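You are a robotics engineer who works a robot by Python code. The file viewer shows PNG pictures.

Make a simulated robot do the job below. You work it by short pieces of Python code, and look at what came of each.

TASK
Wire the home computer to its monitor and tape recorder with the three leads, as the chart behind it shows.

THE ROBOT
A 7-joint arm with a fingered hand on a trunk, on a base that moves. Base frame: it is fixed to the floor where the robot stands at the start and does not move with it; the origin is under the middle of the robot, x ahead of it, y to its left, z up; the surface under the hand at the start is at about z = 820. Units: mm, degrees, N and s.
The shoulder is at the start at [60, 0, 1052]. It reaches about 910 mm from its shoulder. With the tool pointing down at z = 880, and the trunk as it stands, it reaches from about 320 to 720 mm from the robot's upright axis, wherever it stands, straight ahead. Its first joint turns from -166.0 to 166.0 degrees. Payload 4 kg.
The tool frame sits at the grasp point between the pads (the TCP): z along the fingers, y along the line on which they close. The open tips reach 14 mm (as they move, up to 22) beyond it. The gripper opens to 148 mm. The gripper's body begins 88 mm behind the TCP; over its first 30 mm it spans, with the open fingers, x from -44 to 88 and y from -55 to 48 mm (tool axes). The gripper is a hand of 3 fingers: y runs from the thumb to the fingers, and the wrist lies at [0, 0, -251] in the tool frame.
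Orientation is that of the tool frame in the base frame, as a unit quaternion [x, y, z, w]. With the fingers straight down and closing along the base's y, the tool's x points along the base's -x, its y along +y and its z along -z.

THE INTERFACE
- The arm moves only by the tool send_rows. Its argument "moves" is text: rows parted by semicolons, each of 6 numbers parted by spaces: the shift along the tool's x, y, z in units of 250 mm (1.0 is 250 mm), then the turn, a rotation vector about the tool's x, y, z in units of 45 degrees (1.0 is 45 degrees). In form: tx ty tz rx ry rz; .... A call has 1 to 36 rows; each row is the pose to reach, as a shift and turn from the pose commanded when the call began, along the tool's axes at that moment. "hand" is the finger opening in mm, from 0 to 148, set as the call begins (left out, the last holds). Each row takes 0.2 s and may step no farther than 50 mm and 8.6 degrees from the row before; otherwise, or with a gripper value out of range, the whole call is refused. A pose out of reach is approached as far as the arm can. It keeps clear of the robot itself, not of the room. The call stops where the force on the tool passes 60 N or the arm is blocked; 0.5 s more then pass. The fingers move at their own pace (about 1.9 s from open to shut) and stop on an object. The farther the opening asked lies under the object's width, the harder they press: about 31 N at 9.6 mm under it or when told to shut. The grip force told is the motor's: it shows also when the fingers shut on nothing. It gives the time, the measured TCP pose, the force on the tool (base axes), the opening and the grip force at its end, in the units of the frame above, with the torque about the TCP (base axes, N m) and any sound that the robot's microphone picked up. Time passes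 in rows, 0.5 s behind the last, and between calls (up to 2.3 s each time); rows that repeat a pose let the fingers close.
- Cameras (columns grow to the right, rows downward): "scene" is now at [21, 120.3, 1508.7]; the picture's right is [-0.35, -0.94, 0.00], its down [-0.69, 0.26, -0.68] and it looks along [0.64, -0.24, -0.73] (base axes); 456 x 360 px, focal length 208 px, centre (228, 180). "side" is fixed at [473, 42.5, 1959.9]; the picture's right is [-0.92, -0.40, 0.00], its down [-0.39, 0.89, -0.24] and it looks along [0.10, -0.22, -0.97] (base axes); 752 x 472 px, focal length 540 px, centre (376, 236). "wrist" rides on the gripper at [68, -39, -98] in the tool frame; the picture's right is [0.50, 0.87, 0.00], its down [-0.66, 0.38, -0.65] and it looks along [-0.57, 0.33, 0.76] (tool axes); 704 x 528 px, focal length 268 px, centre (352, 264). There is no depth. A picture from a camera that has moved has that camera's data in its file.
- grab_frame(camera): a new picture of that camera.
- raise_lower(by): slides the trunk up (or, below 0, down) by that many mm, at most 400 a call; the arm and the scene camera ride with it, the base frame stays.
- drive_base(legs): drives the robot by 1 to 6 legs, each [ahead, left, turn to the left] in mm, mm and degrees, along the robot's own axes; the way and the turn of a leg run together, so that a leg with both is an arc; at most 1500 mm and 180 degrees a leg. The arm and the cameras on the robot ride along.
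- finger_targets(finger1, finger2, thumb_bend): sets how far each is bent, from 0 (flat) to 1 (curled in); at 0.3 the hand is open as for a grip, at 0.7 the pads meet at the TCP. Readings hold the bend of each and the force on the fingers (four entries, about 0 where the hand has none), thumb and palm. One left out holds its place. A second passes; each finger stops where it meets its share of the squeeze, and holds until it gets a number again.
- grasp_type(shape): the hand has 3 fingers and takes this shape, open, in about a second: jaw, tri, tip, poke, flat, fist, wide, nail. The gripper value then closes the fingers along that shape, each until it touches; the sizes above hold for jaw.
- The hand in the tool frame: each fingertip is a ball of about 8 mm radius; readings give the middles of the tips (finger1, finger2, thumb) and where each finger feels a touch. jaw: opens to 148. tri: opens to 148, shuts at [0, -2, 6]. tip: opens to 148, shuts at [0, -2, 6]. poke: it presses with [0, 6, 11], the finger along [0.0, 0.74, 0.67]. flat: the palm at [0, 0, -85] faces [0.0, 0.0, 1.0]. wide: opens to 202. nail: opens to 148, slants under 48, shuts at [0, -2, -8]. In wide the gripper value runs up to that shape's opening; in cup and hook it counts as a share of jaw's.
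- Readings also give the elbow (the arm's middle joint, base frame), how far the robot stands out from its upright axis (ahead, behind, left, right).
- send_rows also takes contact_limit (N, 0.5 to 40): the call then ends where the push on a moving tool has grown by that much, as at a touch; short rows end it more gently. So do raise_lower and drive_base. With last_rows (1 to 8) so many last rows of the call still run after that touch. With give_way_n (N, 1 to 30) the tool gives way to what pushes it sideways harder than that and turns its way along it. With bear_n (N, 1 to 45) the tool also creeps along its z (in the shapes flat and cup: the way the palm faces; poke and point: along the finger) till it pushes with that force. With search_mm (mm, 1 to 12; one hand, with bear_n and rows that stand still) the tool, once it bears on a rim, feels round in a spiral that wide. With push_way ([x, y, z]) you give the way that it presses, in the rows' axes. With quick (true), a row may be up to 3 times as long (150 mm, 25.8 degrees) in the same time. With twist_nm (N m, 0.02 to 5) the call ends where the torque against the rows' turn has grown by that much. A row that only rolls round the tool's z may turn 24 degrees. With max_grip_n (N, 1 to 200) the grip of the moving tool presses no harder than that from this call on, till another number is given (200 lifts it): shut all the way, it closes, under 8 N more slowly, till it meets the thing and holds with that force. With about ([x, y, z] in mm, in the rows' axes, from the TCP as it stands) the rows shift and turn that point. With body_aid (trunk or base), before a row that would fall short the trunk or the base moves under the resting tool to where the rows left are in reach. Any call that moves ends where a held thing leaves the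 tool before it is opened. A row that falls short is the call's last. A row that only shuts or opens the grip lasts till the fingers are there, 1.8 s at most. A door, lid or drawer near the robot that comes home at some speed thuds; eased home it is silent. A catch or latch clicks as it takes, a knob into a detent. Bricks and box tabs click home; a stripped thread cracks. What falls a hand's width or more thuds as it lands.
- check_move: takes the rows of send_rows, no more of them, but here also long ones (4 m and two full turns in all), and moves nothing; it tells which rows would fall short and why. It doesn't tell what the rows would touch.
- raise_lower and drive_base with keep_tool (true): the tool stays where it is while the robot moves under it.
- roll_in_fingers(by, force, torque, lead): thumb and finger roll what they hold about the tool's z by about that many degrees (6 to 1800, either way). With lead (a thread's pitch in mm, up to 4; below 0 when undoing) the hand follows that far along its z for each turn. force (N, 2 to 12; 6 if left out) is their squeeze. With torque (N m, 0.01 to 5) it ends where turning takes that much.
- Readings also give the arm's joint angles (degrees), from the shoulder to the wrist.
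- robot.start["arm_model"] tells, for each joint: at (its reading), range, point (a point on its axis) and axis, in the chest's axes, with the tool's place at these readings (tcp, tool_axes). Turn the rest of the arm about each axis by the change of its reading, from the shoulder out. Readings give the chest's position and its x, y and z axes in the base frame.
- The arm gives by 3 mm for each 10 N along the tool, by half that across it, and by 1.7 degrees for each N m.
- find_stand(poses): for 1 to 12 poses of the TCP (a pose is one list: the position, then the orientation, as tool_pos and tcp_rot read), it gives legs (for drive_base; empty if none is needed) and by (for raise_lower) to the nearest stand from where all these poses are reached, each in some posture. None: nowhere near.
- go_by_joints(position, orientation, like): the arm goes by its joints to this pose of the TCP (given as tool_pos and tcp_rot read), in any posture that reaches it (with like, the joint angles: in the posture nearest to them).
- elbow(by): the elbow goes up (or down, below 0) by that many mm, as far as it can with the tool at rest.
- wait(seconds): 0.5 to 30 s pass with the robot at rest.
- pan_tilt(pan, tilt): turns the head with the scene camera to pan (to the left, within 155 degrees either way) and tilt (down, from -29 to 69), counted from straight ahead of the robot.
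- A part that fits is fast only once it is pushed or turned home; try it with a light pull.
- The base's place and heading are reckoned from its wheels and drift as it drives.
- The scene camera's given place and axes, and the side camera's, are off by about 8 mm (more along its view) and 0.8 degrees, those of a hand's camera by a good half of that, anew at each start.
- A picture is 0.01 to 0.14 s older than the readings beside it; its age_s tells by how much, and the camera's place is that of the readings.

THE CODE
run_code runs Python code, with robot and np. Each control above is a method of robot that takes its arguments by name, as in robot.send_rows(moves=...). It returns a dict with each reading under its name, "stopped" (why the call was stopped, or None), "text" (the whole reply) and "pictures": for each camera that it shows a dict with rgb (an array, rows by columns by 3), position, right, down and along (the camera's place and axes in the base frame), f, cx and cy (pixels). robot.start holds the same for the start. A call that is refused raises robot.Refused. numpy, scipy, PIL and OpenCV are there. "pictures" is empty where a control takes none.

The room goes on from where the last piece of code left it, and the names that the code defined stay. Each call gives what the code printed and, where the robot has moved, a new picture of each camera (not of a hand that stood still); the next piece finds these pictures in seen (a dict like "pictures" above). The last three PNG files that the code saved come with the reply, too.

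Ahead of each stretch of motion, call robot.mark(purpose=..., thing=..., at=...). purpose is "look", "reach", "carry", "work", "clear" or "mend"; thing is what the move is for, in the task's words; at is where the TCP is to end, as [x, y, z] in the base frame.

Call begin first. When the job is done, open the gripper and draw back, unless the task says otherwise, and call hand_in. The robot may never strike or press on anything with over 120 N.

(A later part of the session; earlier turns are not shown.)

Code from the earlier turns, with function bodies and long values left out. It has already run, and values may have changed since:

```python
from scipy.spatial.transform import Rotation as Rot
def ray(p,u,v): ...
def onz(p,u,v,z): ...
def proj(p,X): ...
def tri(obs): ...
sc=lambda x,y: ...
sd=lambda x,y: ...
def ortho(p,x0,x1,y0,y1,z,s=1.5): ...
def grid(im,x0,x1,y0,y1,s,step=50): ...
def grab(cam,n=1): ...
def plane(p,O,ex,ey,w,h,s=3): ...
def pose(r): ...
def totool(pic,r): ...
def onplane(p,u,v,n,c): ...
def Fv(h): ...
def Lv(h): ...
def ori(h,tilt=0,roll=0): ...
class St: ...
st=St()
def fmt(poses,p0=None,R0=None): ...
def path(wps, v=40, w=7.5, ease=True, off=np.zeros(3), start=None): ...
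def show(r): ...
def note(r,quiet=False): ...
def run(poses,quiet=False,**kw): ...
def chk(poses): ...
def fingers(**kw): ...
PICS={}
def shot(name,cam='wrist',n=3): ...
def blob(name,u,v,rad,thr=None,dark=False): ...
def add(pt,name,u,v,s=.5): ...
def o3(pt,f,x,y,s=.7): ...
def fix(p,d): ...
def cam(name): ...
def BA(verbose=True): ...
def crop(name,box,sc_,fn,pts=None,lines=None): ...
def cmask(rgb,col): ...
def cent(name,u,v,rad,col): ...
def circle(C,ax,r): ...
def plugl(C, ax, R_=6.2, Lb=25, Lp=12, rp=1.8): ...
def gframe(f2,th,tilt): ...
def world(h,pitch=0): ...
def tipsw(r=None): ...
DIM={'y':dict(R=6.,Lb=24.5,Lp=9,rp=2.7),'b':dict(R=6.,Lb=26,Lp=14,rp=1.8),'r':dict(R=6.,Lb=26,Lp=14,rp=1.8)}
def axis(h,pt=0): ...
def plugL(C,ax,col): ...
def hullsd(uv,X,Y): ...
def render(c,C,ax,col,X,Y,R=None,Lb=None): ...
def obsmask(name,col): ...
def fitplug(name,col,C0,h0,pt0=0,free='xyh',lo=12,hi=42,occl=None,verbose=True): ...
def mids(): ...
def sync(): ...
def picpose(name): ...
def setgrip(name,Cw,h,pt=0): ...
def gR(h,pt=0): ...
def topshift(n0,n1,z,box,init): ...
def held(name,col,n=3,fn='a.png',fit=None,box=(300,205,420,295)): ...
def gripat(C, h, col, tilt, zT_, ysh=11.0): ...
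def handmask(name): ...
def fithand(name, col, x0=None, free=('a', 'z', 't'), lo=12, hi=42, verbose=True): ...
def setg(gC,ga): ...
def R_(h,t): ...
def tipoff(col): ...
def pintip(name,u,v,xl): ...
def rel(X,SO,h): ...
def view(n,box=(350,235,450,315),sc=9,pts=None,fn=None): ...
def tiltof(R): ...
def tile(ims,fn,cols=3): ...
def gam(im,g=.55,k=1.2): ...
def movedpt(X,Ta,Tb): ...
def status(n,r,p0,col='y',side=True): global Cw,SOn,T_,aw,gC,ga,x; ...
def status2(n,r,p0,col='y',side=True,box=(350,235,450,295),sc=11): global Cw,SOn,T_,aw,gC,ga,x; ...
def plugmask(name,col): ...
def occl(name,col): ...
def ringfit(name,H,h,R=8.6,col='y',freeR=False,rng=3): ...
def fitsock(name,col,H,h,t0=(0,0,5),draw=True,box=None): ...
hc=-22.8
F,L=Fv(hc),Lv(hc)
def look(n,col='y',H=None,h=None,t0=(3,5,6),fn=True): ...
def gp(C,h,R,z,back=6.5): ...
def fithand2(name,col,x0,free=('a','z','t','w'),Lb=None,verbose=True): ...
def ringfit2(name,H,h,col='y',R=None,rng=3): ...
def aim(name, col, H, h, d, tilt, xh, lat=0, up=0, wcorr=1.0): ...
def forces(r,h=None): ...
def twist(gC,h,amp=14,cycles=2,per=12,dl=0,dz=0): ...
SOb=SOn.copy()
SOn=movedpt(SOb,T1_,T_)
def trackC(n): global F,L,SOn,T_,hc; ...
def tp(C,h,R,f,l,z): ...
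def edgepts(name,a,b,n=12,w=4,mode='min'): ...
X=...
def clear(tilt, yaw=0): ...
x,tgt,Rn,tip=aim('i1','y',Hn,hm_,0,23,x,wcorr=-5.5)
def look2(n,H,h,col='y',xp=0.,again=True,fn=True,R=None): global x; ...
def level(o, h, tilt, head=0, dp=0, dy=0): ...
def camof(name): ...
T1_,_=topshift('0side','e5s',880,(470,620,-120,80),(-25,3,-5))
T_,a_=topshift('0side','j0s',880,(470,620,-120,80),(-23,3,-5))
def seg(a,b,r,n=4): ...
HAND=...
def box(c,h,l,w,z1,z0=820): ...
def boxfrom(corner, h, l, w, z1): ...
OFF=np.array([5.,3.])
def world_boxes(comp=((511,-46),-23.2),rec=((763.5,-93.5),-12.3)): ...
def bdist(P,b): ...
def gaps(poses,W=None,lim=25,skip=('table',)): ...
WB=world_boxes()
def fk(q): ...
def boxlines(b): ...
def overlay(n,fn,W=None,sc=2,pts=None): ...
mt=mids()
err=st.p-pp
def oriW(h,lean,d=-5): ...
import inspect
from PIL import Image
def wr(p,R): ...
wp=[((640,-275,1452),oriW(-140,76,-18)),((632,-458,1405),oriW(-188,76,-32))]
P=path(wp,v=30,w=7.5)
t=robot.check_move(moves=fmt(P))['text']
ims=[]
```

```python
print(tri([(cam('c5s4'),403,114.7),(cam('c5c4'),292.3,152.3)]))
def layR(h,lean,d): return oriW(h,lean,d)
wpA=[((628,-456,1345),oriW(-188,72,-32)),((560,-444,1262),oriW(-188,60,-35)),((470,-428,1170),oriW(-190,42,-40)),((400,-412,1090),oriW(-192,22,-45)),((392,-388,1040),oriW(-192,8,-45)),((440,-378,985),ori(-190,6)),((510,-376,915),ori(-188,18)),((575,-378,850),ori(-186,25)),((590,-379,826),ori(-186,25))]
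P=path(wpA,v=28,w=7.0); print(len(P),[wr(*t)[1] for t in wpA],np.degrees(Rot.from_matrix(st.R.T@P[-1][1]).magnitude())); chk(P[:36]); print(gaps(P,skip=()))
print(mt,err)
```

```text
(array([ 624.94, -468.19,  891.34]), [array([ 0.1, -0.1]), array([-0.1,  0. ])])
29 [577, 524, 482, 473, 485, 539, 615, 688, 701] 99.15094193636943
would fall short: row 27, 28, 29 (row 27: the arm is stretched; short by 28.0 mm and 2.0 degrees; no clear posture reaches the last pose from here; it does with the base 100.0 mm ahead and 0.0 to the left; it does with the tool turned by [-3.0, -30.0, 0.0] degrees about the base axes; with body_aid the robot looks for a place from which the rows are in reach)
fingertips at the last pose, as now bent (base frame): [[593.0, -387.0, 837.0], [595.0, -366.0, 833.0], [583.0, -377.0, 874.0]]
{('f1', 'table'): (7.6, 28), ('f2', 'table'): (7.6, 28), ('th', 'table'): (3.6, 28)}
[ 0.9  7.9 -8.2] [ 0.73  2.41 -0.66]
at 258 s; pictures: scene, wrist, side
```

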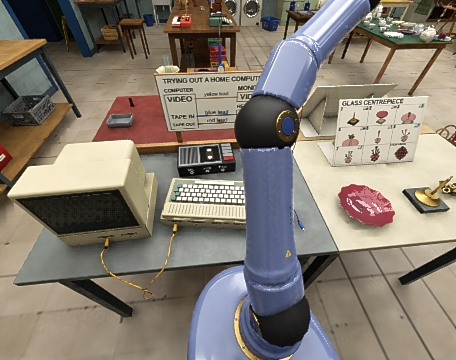

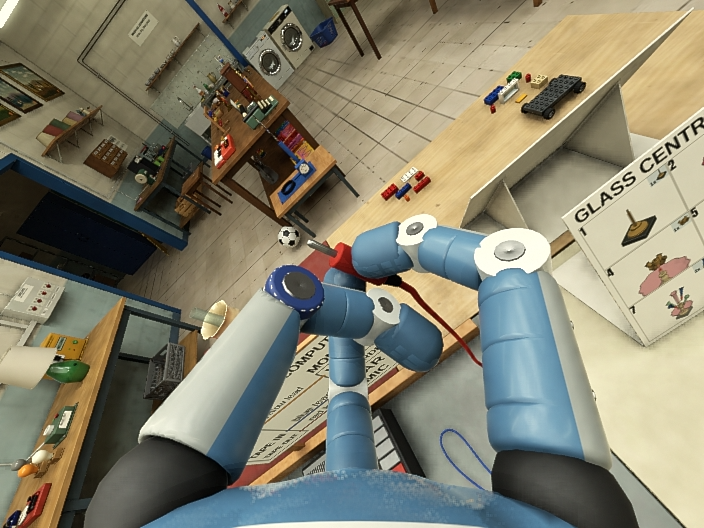

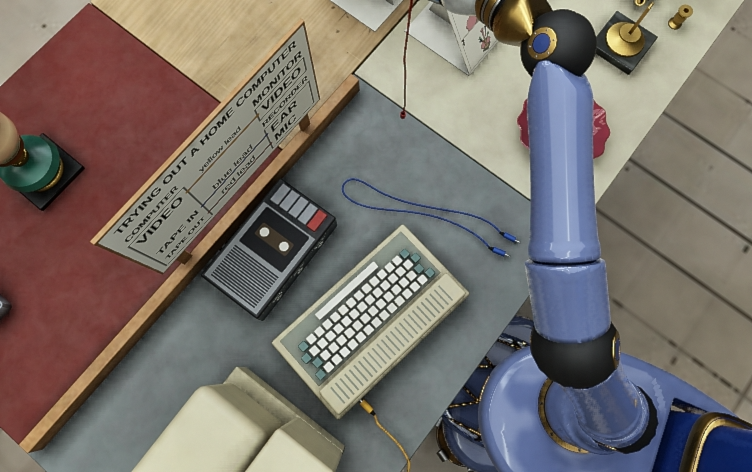

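```python
wpA=[((655,-458,1355),oriW(-188,74,-32)),((590,-450,1285),oriW(-188,62,-35)),((500,-440,1195),oriW(-190,45,-40)),((415,-425,1105),oriW(-192,24,-45)),((385,-398,1050),oriW(-192,10,-45)),((405,-378,985),ori(-190,4)),((460,-374,915),ori(-188,13)),((515,-375,852),ori(-186,20)),((527,-376,829),ori(-186,20))]
P=path(wpA,v=26,w=7.0); print(len(P),[wr(*t)[1] for t in wpA]); t=robot.check_move(moves=fmt(P))['text']; print(t); print(gaps(P,skip=()))
if 'every row' in t:
    robot.mark(purpose='carry',thing='red lead',at=[527,-376,829])
    run(P)
    shot('c6s','side',2); shot('c6c','scene',1); shot('c6w','wrist',2)
    crop('c6s',(320,70,560,290),4,'c.png')
```

```text
31 [594, 551, 508, 489, 484, 509, 557, 618, 627]
every row is in reach
fingertips at the last pose, as now bent (base frame): [[529.0, -384.0, 840.0], [531.0, -363.0, 836.0], [516.0, -374.0, 876.0]]
{('f1', 'table'): (10.3, 30), ('f2', 'table'): (10.3, 30), ('th', 'table'): (9.1, 30)}
t 265.1 stopped: None | pos [529.3, -374.1, 827.8] F [-0.1, 0.3, -0.6] T [-0.02, -0.01, 0.01] 
  bend [0.75, 0.73, 1.0] ff [12.5, 14.0, 0.0, 0.1, 0.1, 0.1] tips [[8.7, 2.0, -11.4], [-11.5, 1.3, -6.2], [-0.1, 28.1, -40.3]] w 25.5 gf 13.6 
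  q [10.5, 76.5, -61.8, 50.4, 46.3, 91.8, 133.0] elbow [401.6, -143.4, 1113.2] chest [21.3, -51.5, 1052.1]
  >> touch: [[3.7, 2.2, -5.3], [-5.9, 2.0, -3.0], -]
  >> joints allow a turn about the tool's z of: [40.0, -330.0]
  meas-cmd [ 2.3  1.9 -1.2] [ 0.02  0.14 -0.01]
at 266 s; pictures: scene, wrist, side, c.png
```

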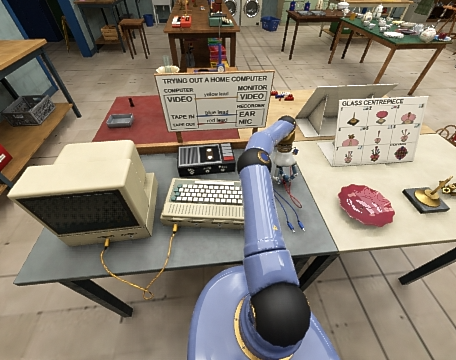

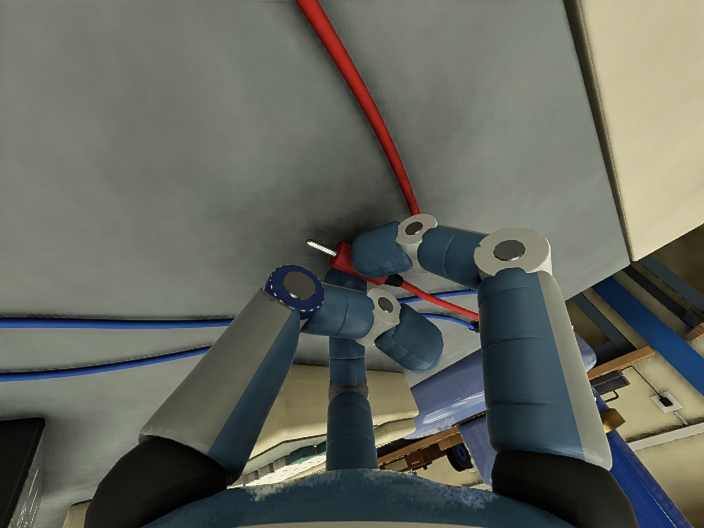

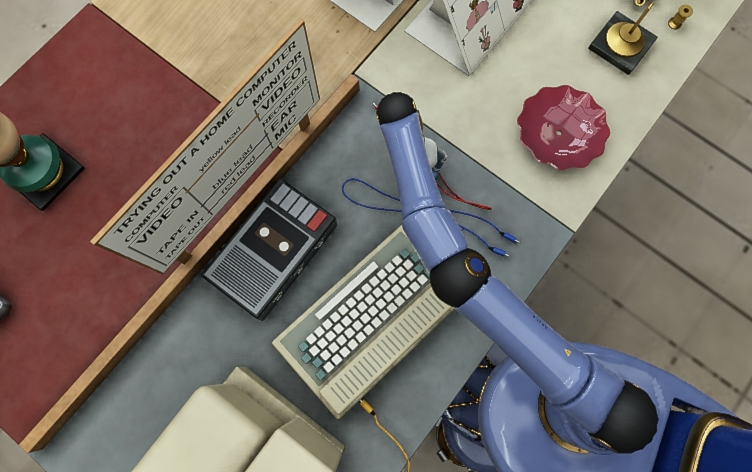

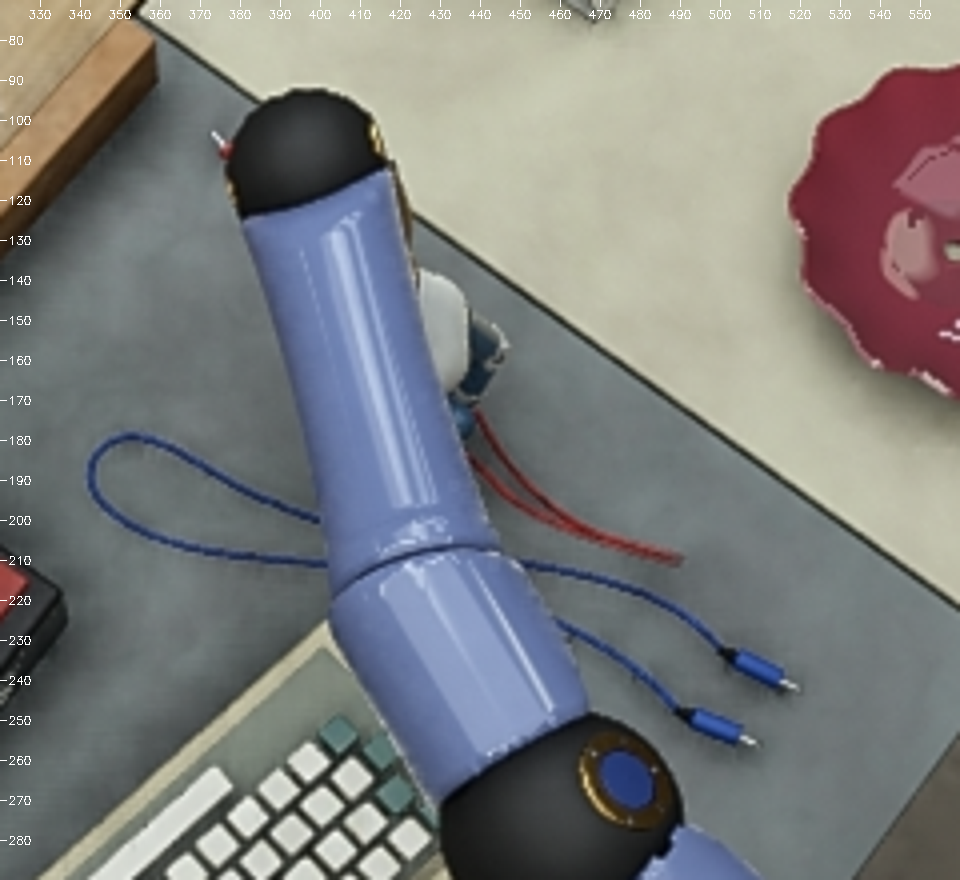

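```python
Cc=np.array([511,-46,0.])+np.r_[OFF,0]; hC=-23.2
PF=Cc-98*Fv(hC)-12*Lv(hC); print(PF,OFF)
p0=st.p.copy()
wp=[(p0+[-2,2,45],ori(-186,18)),((470,-300,945),ori(-135,8)),((400,-130,950),ori(-60,22)),(PF-62*Fv(hC)+[0,0,895],ori(-21,38))]
P=[(p0+[0,0,.5],st.R),(p0+[0,0,2],st.R)]+path(wp,v=36,w=7.5,start=(p0+[0,0,2],st.R)); print(len(P),np.degrees(Rot.from_matrix(st.R.T@P[-1][1]).magnitude()))
t=robot.check_move(moves=fmt(P))['text']; print(t); print(gaps(P,skip=()))
if 'every row' in t:
    robot.mark(purpose='clear',thing='red lead',at=[float(v) for v in p0+[0,0,45]])
    run(P[:7],hand=26)
    robot.mark(purpose='reach',thing='home computer',at=[float(v) for v in P[-1][0]])
    run(P[7:])
    shot('c7s','side',3); shot('c7c','scene',2); shot('c7w','wrist',3)
    crop('c7s',(320,70,560,290),4,'c.png'); overlay('c7w','b.png')
```

```text
[421.2  -15.42   0.  ] [5. 3.]
28 165.18571722401256
would fall short: row 24, 25, 26, 27, 28 (row 24: joint 4 at its end (1 is at the shoulder); short by 21.0 mm and 6.0 degrees; the last pose is in reach with the trunk moved by -150.0 mm; with body_aid the robot looks for a place from which the rows are in reach)
fingertips at the last pose, as now bent (base frame): [[363.0, 20.0, 904.0], [357.0, 0.0, 901.0], [363.0, 11.0, 943.0]]
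{('f1', 'table'): (10.8, 0), ('f2', 'table'): (10.8, 0), ('th', 'table'): (9.6, 0)}
at 266 s; pictures: scene, wrist, side
```

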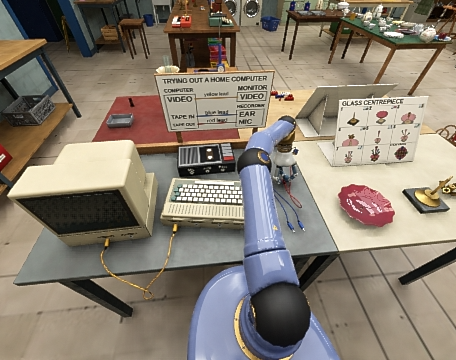

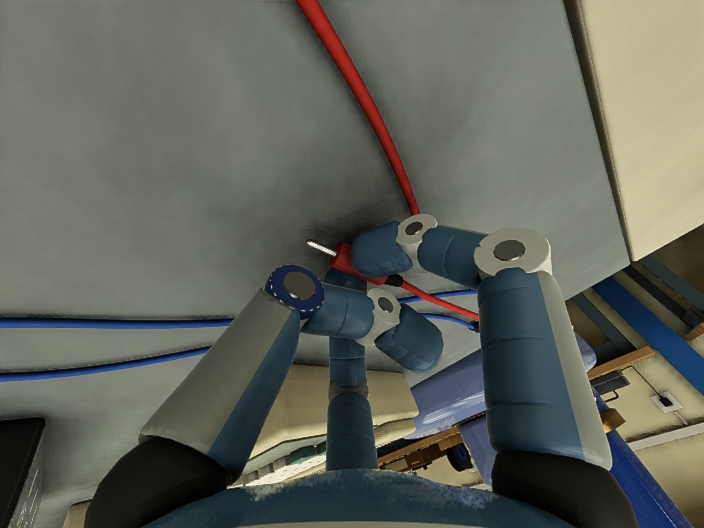

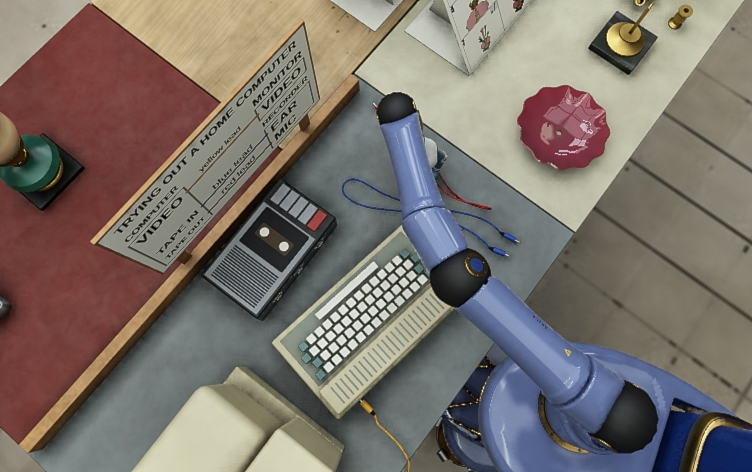

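```python
wp=[(p0+[-2,2,45],ori(-186,18)),((480,-300,945),ori(-135,8)),((420,-135,950),ori(-62,16)),(PF-48*Fv(hC)+[0,0,890],ori(-21,25))]
P=[(p0+[0,0,.5],st.R),(p0+[0,0,2],st.R)]+path(wp,v=36,w=7.5,start=(p0+[0,0,2],st.R)); print(len(P),np.degrees(Rot.from_matrix(st.R.T@P[-1][1]).magnitude()))
t=robot.check_move(moves=fmt(P))['text']; print(t); print(gaps(P,skip=()))
if 'every row' in t:
    robot.mark(purpose='reach',thing='home computer',at=[float(v) for v in P[-1][0]])
    run(P,hand=26)
    shot('c7s','side',3); shot('c7c','scene',2); shot('c7w','wrist',3)
    crop('c7s',(320,70,560,290),4,'c.png'); overlay('c7w','b.png')
```

```text
28 165.01435866299218
would fall short: row 26, 27, 28 (row 26: joint 4 at its end (1 is at the shoulder); short by 21.0 mm and 5.0 degrees; the last pose is in reach with the trunk moved by -100.0 mm; with body_aid the robot looks for a place from which the rows are in reach)
fingertips at the last pose, as now bent (base frame): [[378.0, 14.0, 900.0], [372.0, -6.0, 896.0], [386.0, 1.0, 938.0]]
{('f1', 'table'): (10.8, 0), ('f2', 'table'): (10.8, 0), ('th', 'table'): (9.6, 0)}
at 266 s; pictures: scene, wrist, side
```

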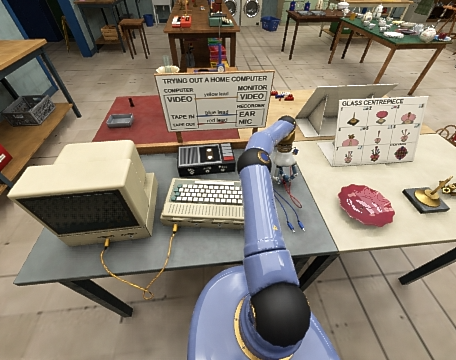

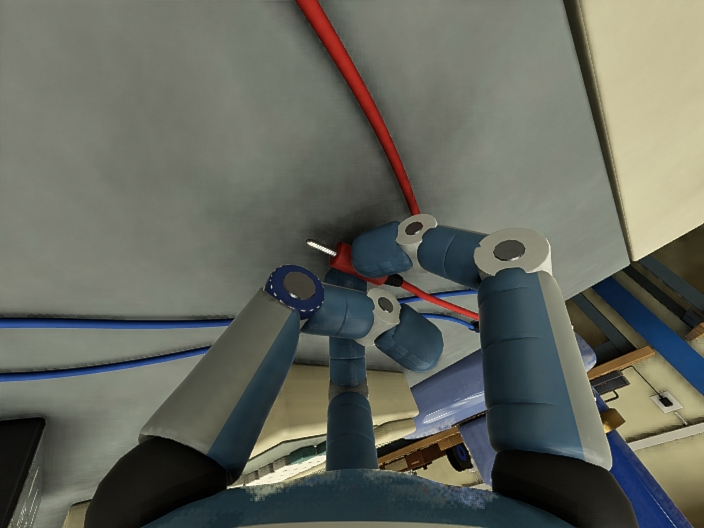

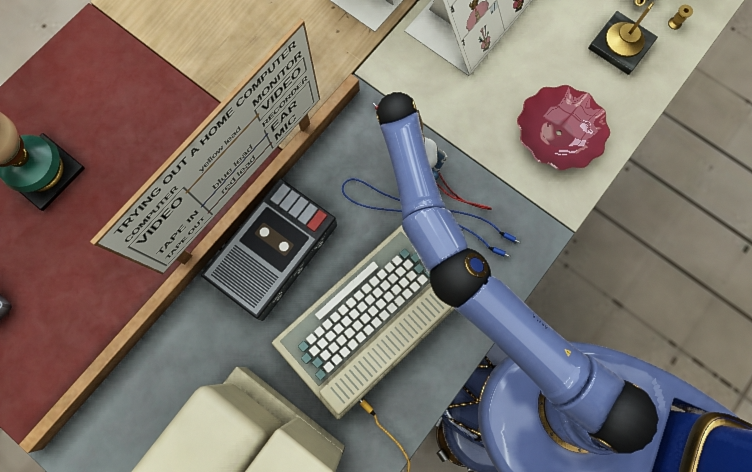

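```python
for j4 in (135,140,147):
    q=np.array([0,0,0,j4,0,0,0.]); _,_,pts=fk(q); print(j4,np.linalg.norm(pts[5]-pts[1]))
print(st.r['stands out'])
im=ortho(cam('c1c'),-100,700,-800,400,0,.8); im=grid(im,-100,700,-800,400,.8,100); Image.fromarray(gam(im,.7,1.1)).save('a.png')
crop('c1c',(220,220,400,360),6,'b.png')
im=ortho(cam('c2s'),-400,500,-600,400,250,1.); im=grid(im,-400,500,-600,400,1.,100); Image.fromarray(gam(im,.7,1.1)).save('c.png')
```

```text
135 320.30635766020634
140 294.6522977141443
147 257.8152370690349
[654.0, 327.0, 321.0, 427.0]
at 266 s; pictures: a.png, b.png, c.png
```

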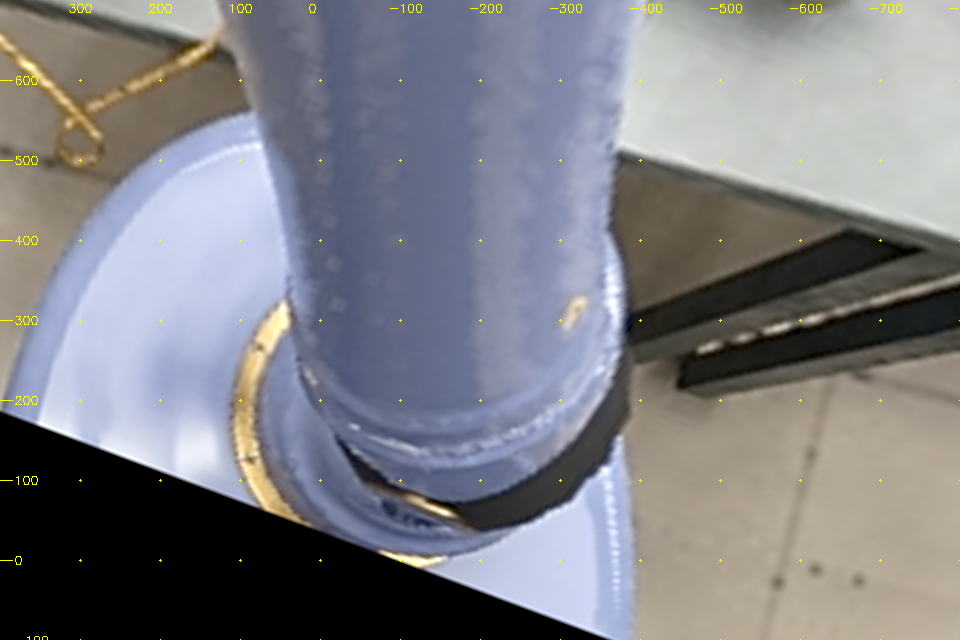

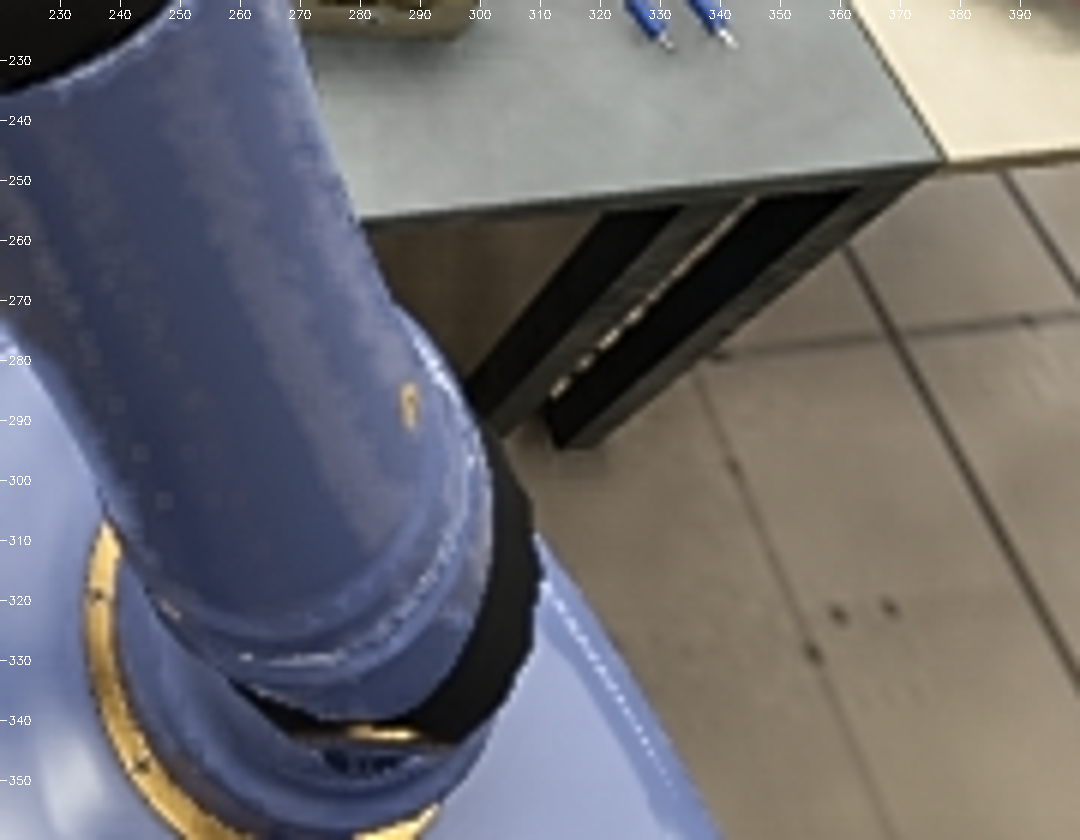

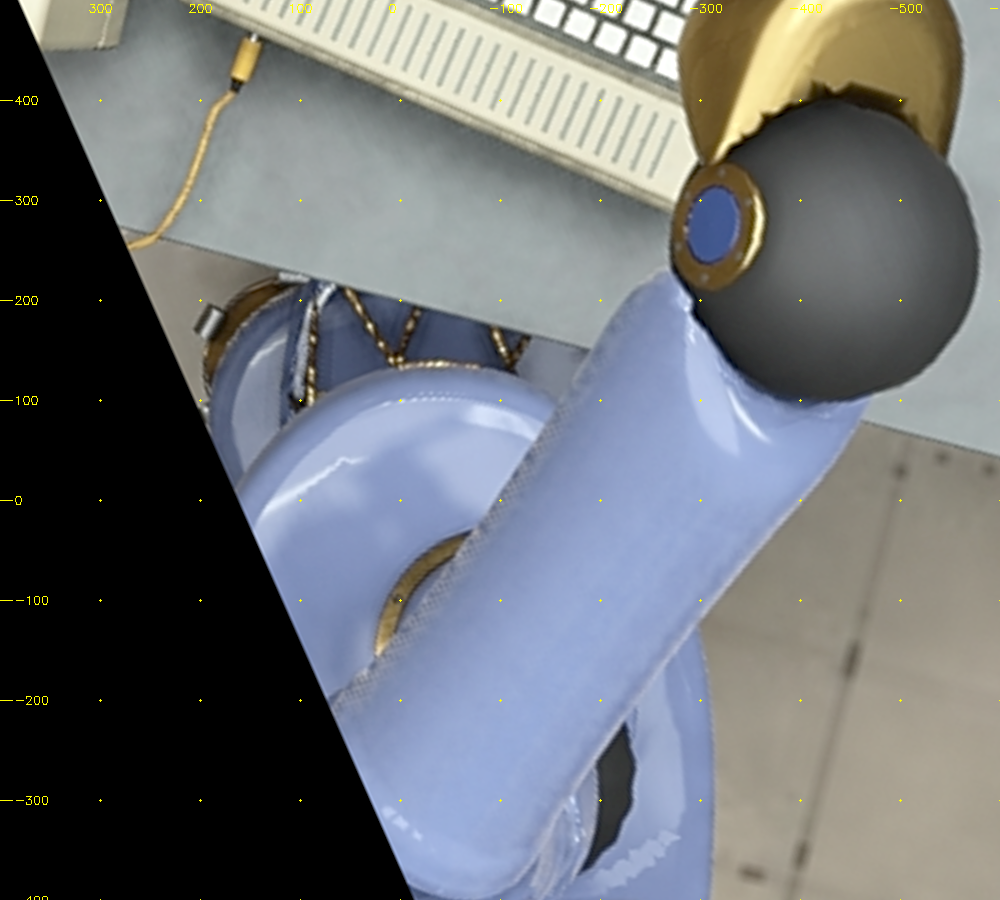

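```python
pre=PF-46*Fv(hC)+[0,0,935]
wp=[(p0+[-2,2,45],ori(-186,18)),((490,-290,955),ori(-135,8)),((450,-90,965),ori(-62,16)),(pre+[43,60,0],ori(-21,26))]
P=[(p0+[0,0,.5],st.R),(p0+[0,0,2],st.R)]+path(wp,v=38,w=7.5,start=(p0+[0,0,2],st.R)); print(len(P),np.degrees(Rot.from_matrix(st.R.T@P[-1][1]).magnitude()))
t=robot.check_move(moves=fmt(P))['text']; print(t); print(gaps(P,skip=()))
if 'every row' in t:
    robot.mark(purpose='reach',thing='home computer',at=[float(v) for v in pre])
    run(P,hand=26)
    r=note(robot.drive_base(legs=[[-43,-60,0]])); sync(); print(r['robot x, y, heading'])
    shot('c7s','side',3); shot('c7c','scene',2); shot('c7w','wrist',3)
    crop('c7s',(320,70,560,290),4,'c.png'); overlay('c7w','b.png')
```

```text
28 165.02067495635941
every row is in reach
fingertips at the last pose, as now bent (base frame): [[423.0, 73.0, 945.0], [416.0, 53.0, 941.0], [430.0, 61.0, 983.0]]
{('f1', 'table'): (10.8, 0), ('f2', 'table'): (10.8, 0), ('th', 'table'): (9.6, 0)}
t 273.5 stopped: None | pos [422.4, 64.1, 935.3] F [-0.1, -0.8, -0.2] T [0.02, 0.01, -0.03] 
  bend [0.68, 0.68, 0.56] ff [0.0, 0.0, 0.0, 0.0, 0.1, 0.0] tips [[18.2, 10.4, -7.7], [-17.8, 11.3, -8.0], [-0.6, -20.4, -7.6]] w 26.4 gf 0.1 
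  q [-112.2, 19.0, -87.1, 138.1, -1.7, 23.2, 50.5] elbow [76.3, 67.5, 1366.1] chest [21.4, -51.1, 1050.9]
  >> joints allow a turn about the tool's z of: [190.0, -260.0]
  meas-cmd [0.48 1.4  0.3 ] [-0.18 -0.14  0.31]
t 275.0 stopped: None | pos [380.1, 5.1, 934.7] F [0.1, 0.7, -1.0] T [-0.03, -0.01, -0.01] 
  bend [0.68, 0.68, 0.56] ff [0.0, 0.0, 0.1, 0.0, 0.0, 0.0] tips [[18.2, 10.4, -7.7], [-17.8, 11.3, -8.0], [-0.6, -20.4, -7.6]] w 26.4 gf 0.0 
  q [-111.8, 18.9, -86.8, 138.1, -1.6, 23.1, 50.5] elbow [30.3, 4.0, 1370.4] chest [-21.8, -110.3, 1050.9]
[-22.8, -111.0, -0.1]
at 275 s; pictures: scene, wrist, side, c.png, b.png
```

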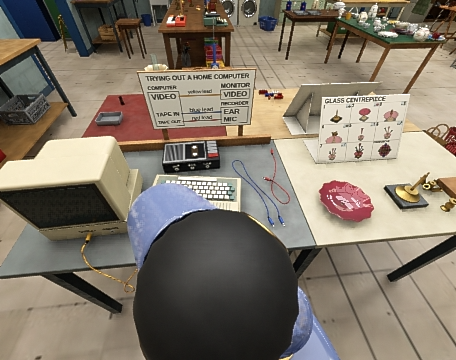

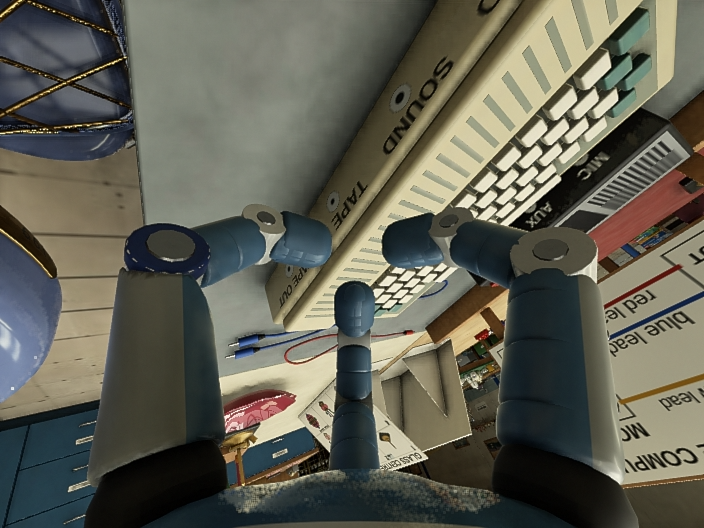

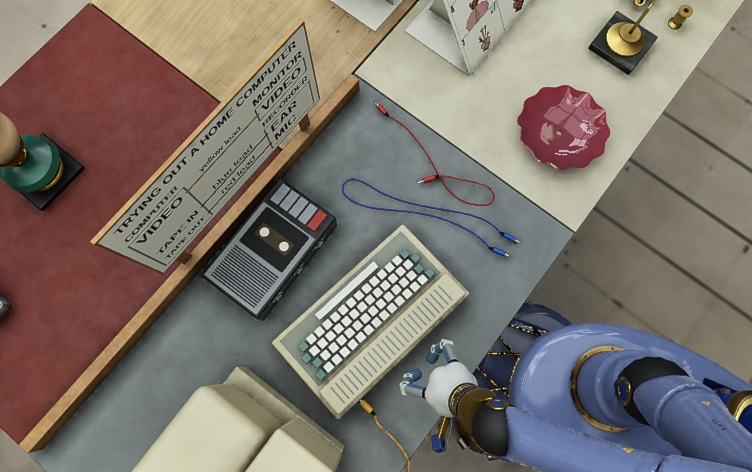

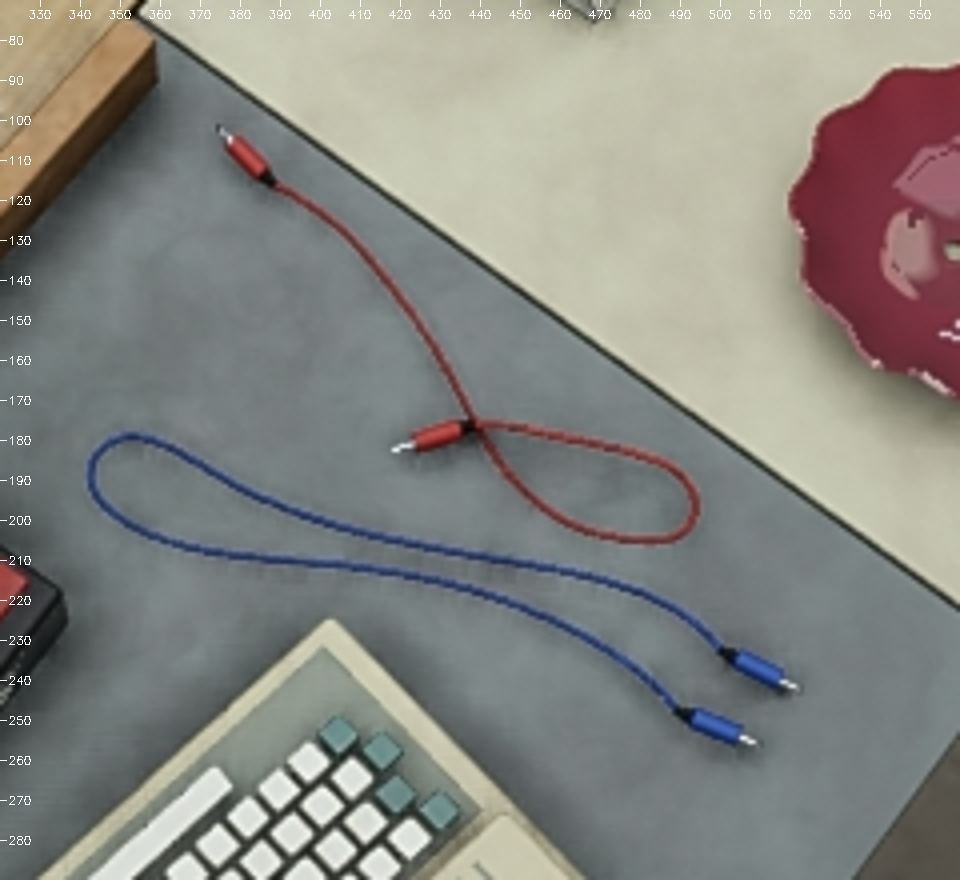

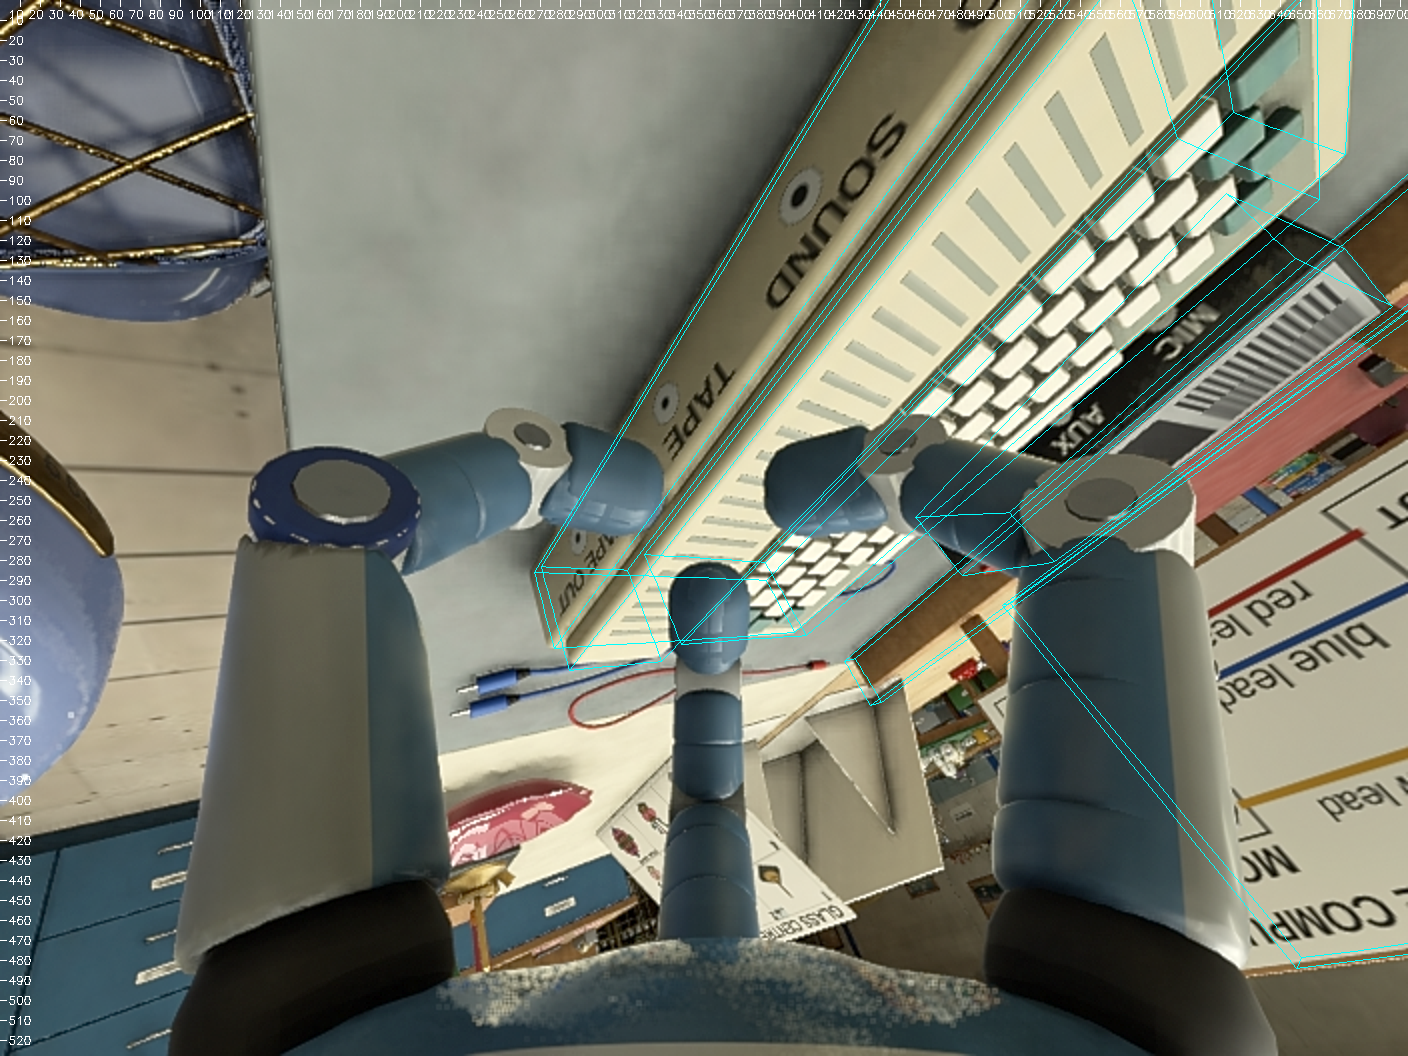

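```python
for dl in (0,-10,-20):
    cc=np.array([612,-62.])+dl*Lv(-14)[:2]
    W=world_boxes((cc,-14),((780,-97),-14))
    for lat in (125,):
        H=np.r_[cc+OFF,842]-98*Fv(-14)+lat*Lv(-14)
        for tilt in (25,35):
            R=ori(-14,tilt); p=H-24*Fv(-14)-R@mt
            print(dl,cc,lat,tilt,gaps([(p,R)],W,40,skip=()))
print({k:[(np.round(a),b) for a,b in v] for k,v in HAND.items() if k in('f1','th','cam')})
```

```text
0 [612. -62.] 125 25 {('f1', 'monbase'): (33.9, 0), ('f1', 'monfront'): (36.9, 0), ('f1', 'comp'): (5.7, 0), ('f1', 'comprear'): (7.7, 0), ('f1', 'table'): (12.9, 0), ('f2', 'comp'): (5.7, 0), ('f2', 'comprear'): (7.7, 0), ('f2', 'table'): (12.9, 0), ('th', 'comp'): (11.6, 0), ('th', 'comprear'): (11.8, 0), ('th', 'table'): (8.9, 0), ('cam', 'monbase'): (9.0, 0), ('cam', 'monfront'): (8.4, 0)}
0 [612. -62.] 125 35 {('f1', 'monbase'): (33.8, 0), ('f1', 'monfront'): (36.7, 0), ('f1', 'comp'): (7.6, 0), ('f1', 'comprear'): (9.6, 0), ('f1', 'table'): (12.9, 0), ('f2', 'comp'): (7.6, 0), ('f2', 'comprear'): (9.6, 0), ('f2', 'table'): (12.9, 0), ('th', 'comp'): (17.7, 0), ('th', 'comprear'): (18.2, 0), ('th', 'table'): (3.2, 0), ('cam', 'monbase'): (5.7, 0), ('cam', 'monfront'): (8.5, 0)}
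-10 [609.58 -71.7 ] 125 25 {('f1', 'comp'): (5.7, 0), ('f1', 'comprear'): (7.7, 0), ('f1', 'table'): (12.9, 0), ('f2', 'comp'): (5.7, 0), ('f2', 'comprear'): (7.7, 0), ('f2', 'table'): (12.9, 0), ('th', 'comp'): (11.6, 0), ('th', 'comprear'): (11.8, 0), ('th', 'table'): (8.9, 0), ('cam', 'monbase'): (18.1, 0), ('cam', 'monfront'): (18.4, 0)}
-10 [609.58 -71.7 ] 125 35 {('f1', 'comp'): (7.6, 0), ('f1', 'comprear'): (9.6, 0), ('f1', 'table'): (12.9, 0), ('f2', 'comp'): (7.6, 0), ('f2', 'comprear'): (9.6, 0), ('f2', 'table'): (12.9, 0), ('th', 'comp'): (17.7, 0), ('th', 'comprear'): (18.2, 0), ('th', 'table'): (3.2, 0), ('cam', 'monbase'): (15.6, 0), ('cam', 'monfront'): (18.4, 0)}
-20 [607.16 -81.41] 125 25 {('f1', 'comp'): (5.7, 0), ('f1', 'comprear'): (7.7, 0), ('f1', 'table'): (12.9, 0), ('f2', 'comp'): (5.7, 0), ('f2', 'comprear'): (7.7, 0), ('f2', 'table'): (12.9, 0), ('th', 'comp'): (11.6, 0), ('th', 'comprear'): (11.8, 0), ('th', 'table'): (8.9, 0), ('cam', 'monbase'): (27.5, 0), ('cam', 'monfront'): (28.4, 0)}
-20 [607.16 -81.41] 125 35 {('f1', 'comp'): (7.6, 0), ('f1', 'comprear'): (9.6, 0), ('f1', 'table'): (12.9, 0), ('f2', 'comp'): (7.6, 0), ('f2', 'comprear'): (9.6, 0), ('f2', 'table'): (12.9, 0), ('th', 'comp'): (17.7, 0), ('th', 'comprear'): (18.2, 0), ('th', 'table'): (3.2, 0), ('cam', 'monbase'): (25.6, 0), ('cam', 'monfront'): (28.4, 0)}
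{'f1': [(array([14.,  8., -8.]), 9), (array([ 20.,  11., -10.]), 9), (array([ 26.,  15., -13.]), 9), (array([ 32.,  18., -15.]), 9), (array([ 32.,  18., -15.]), 12), (array([ 37.,  21., -24.]), 12), (array([ 43.,  24., -33.]), 12), (array([ 48.,  27., -42.]), 12), (array([ 48.,  27., -42.]), 13), (array([ 43.,  25., -60.]), 13), (array([ 37.,  24., -77.]), 13), (array([ 32.,  22., -95.]), 13)], 'th': [(array([  0.,  28., -39.]), 9), (array([  0.,  22., -33.]), 9), (array([  0.,  16., -28.]), 9), (array([  0.,  10., -22.]), 9), (array([  0.,  10., -22.]), 11), (array([  0.,  -1., -22.]), 11), (array([  0., -11., -22.]), 11), (array([  0., -22., -22.]), 11), (array([  0., -22., -22.]), 13), (array([  0., -29., -45.]), 13), (array([  0., -35., -67.]), 13), (array([  0., -42., -90.]), 13)], 'cam': [(array([  68.,  -39., -104.]), 20), (array([  68.,  -39., -110.]), 10), (array([  57.,  -33., -115.]), 10), (array([  46.,  -26., -120.]), 10), (array([  35.,  -20., -125.]), 10)]}
at 275 s; pictures: none, as the robot has not moved
```

```python
def cpose(a,back=18,z=834,tilt=24):
    c=np.array([511,-46.])*(1-a)+np.array([608,-77.5])*a+OFF; h=-23.2*(1-min(a,1))-14*min(a,1)
    return np.r_[c,z]-(98+back)*Fv(h)-15*Lv(h),ori(h,tilt)
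P=path([(cpose(0,40,880)),(cpose(0,30,834))],v=30); print(gaps(P,skip=()))
robot.mark(purpose='reach',thing='home computer',at=[float(v) for v in P[-1][0]])
run(P)
Q=path([cpose(a) for a in (0,.25,.5,.75,1,1.12)],v=5,ease=False); print(len(Q)); chk(Q)
robot.mark(purpose='work',thing='home computer',at=[float(v) for v in cpose(1)[0]])
run(Q,contact_limit=26)
shot('c8s','side',4); shot('c8w','wrist',3)
T8,a8=topshift('0side','c8s',880,(470,620,-120,80),(74,-28,3)); TR8,ar8=topshift('0side','c8s',881,(700,800,-170,20),(33,-6,0))
```

```text
{('f1', 'comp'): (7.7, 5), ('f1', 'comprear'): (9.7, 5), ('f2', 'comp'): (7.7, 5), ('f2', 'comprear'): (9.7, 5), ('f1', 'table'): (15.6, 5), ('f2', 'table'): (15.6, 5), ('th', 'comp'): (14.1, 5), ('th', 'comprear'): (13.3, 5), ('th', 'table'): (12.1, 5)}
t 276.6 stopped: None | pos [391.7, -7.4, 833.4] F [-0.1, 0.1, 0.0] T [0.01, 0.03, -0.02] 
  bend [0.68, 0.68, 0.56] ff [0.0, 0.0, 0.0, 0.1, 0.0, 0.0] tips [[18.2, 10.4, -7.7], [-17.8, 11.3, -8.0], [-0.6, -20.4, -7.6]] w 26.4 gf 0.0 
  q [-70.9, 28.2, -46.8, 139.5, 10.5, 5.7, 43.7] elbow [123.8, 53.6, 1336.0] chest [-21.8, -110.2, 1050.9]
  >> joints allow a turn about the tool's z of: [190.0, -300.0]
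  meas-cmd [-0.74 -1.04 -0.6 ] [ 0.11 -0.04 -0.14]
27
every row is in reach
fingertips at the last pose, as now bent (base frame): [[519.0, -49.0, 846.0], [509.0, -84.0, 845.0], [486.0, -60.0, 833.0]]
t 282.4 stopped: stopped in row 27: the force on the tool changed by as much as was asked; the commanded pose now lies on the row's line, as far along as the tool got | pos [485.9, -57.8, 833.4] F [-15.0, 7.1, -0.9] T [-0.21, -0.26, 0.2] 
  bend [0.67, 0.69, 0.56] ff [9.7, 6.5, 0.1, 0.0, 1.1, 0.0] tips [[19.2, 11.2, -7.2], [-17.2, 12.0, -8.4], [-0.2, -21.1, -8.5]] w 26.1 gf 0.2 
  q [-33.6, 28.7, -24.5, 127.5, 2.5, 4.5, 25.3] elbow [206.5, -16.0, 1327.7] chest [-23.5, -110.6, 1050.9]
  >> touch: [[37.3, 28.9, -11.3], [-34.8, 30.1, -12.0], [-0.2, -44.4, -6.0]]
  >> joints allow a turn about the tool's z of: [210.0, -270.0]
  >> stopped in row 27: the force on the tool changed by as much as was asked; the commanded pose now lies on the row's line, as far along as the tool got
  meas-cmd [0. 0. 0.] [0. 0. 0.]
shift [ 66.92 -24.98   3.98] err 0.027
shift [34.93 -4.8   0.51] err 0.016
at 282 s; pictures: scene, wrist, side
```

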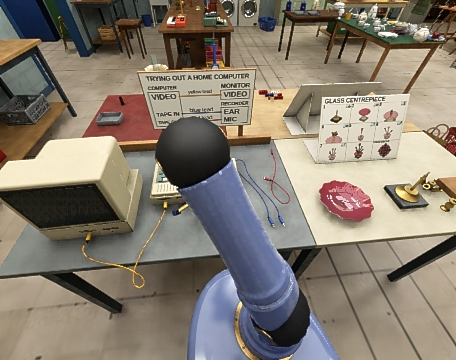

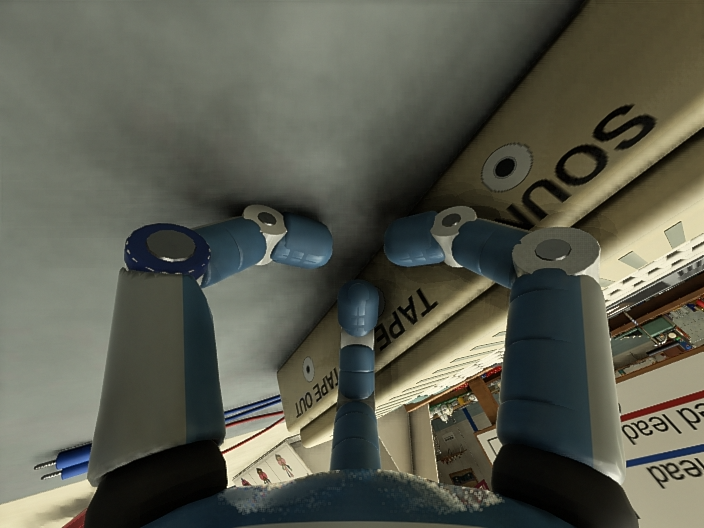

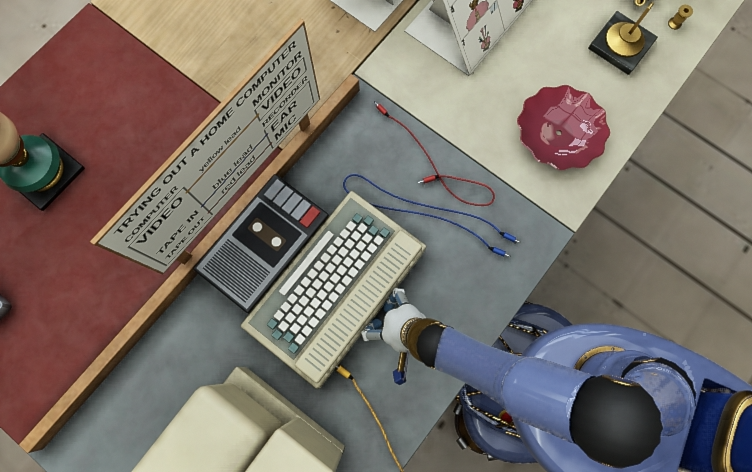

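```python
CSH=[66.9,-25,4.0]
def trackC(n,again=True,init=None):
    global T_,SOn,hc,F,L,CC,WB
    if again: shot(n,'side',4)
    T_,a_=topshift('0side',n,880,(470,620,-120,80),init or CSH); SOn=movedpt(SOb,T1_,T_); hc=-22.8+a_+4.95; F,L=Fv(hc),Lv(hc)
    CC=T_([533.5,-49.5,880])[:2]; s=T_([545,-20,880])[:2]-[545,-20]; CSH[:]=[s[0],s[1],a_]
    WB=world_boxes((CC,hc),((782,-96.5),-13.6)); print('centre',CC,'hc',hc,'VIDEO',SOn)
trackC('c8s',False)
print(x, DIM)
crop('c8s',(300,140,440,280),7,'a.png'); crop('c8s',(310,340,390,420),10,'b.png',pts=[SOn])
c=cam('c8w')
for nm,uv in (('SOUND',(507,167)),('TOUT',(308,369))):
    o,d=ray(c,*uv); Pf=np.r_[CC+OFF,842]-98*F; s=((Pf-o)@F)/(d@F); X=o+s*d; print(nm,X,rel(X,Pf,hc))
```

```text
shift [ 66.91 -24.99   3.99] err 0.027
centre [602.49 -75.22] hc -13.860186597169143 VIDEO [542.63  68.46 842.3 ]
{'x': np.float64(0.0962072934357101), 'a': np.float64(7.0160157976896524), 'z': np.float64(-1.490854757181459), 't': np.float64(34.330647090633065), 'w': np.float64(1.1026787599382357), 'L': 26.5, 'R': 6.05} {'y': {'R': 6.05, 'Lb': 26.5, 'Lp': 9, 'rp': 2.7}, 'b': {'R': 5.5, 'Lb': 24, 'Lp': 14, 'rp': 1.8}, 'r': {'R': 5.5, 'Lb': 24, 'Lp': 14, 'rp': 1.8}}
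SOUND [524.42   0.17 843.8 ] [-0.   50.38  1.8 ]
TOUT [ 483.34 -166.32  843.17] [   0.   -121.1     1.17]
at 282 s; pictures: a.png, b.png
```

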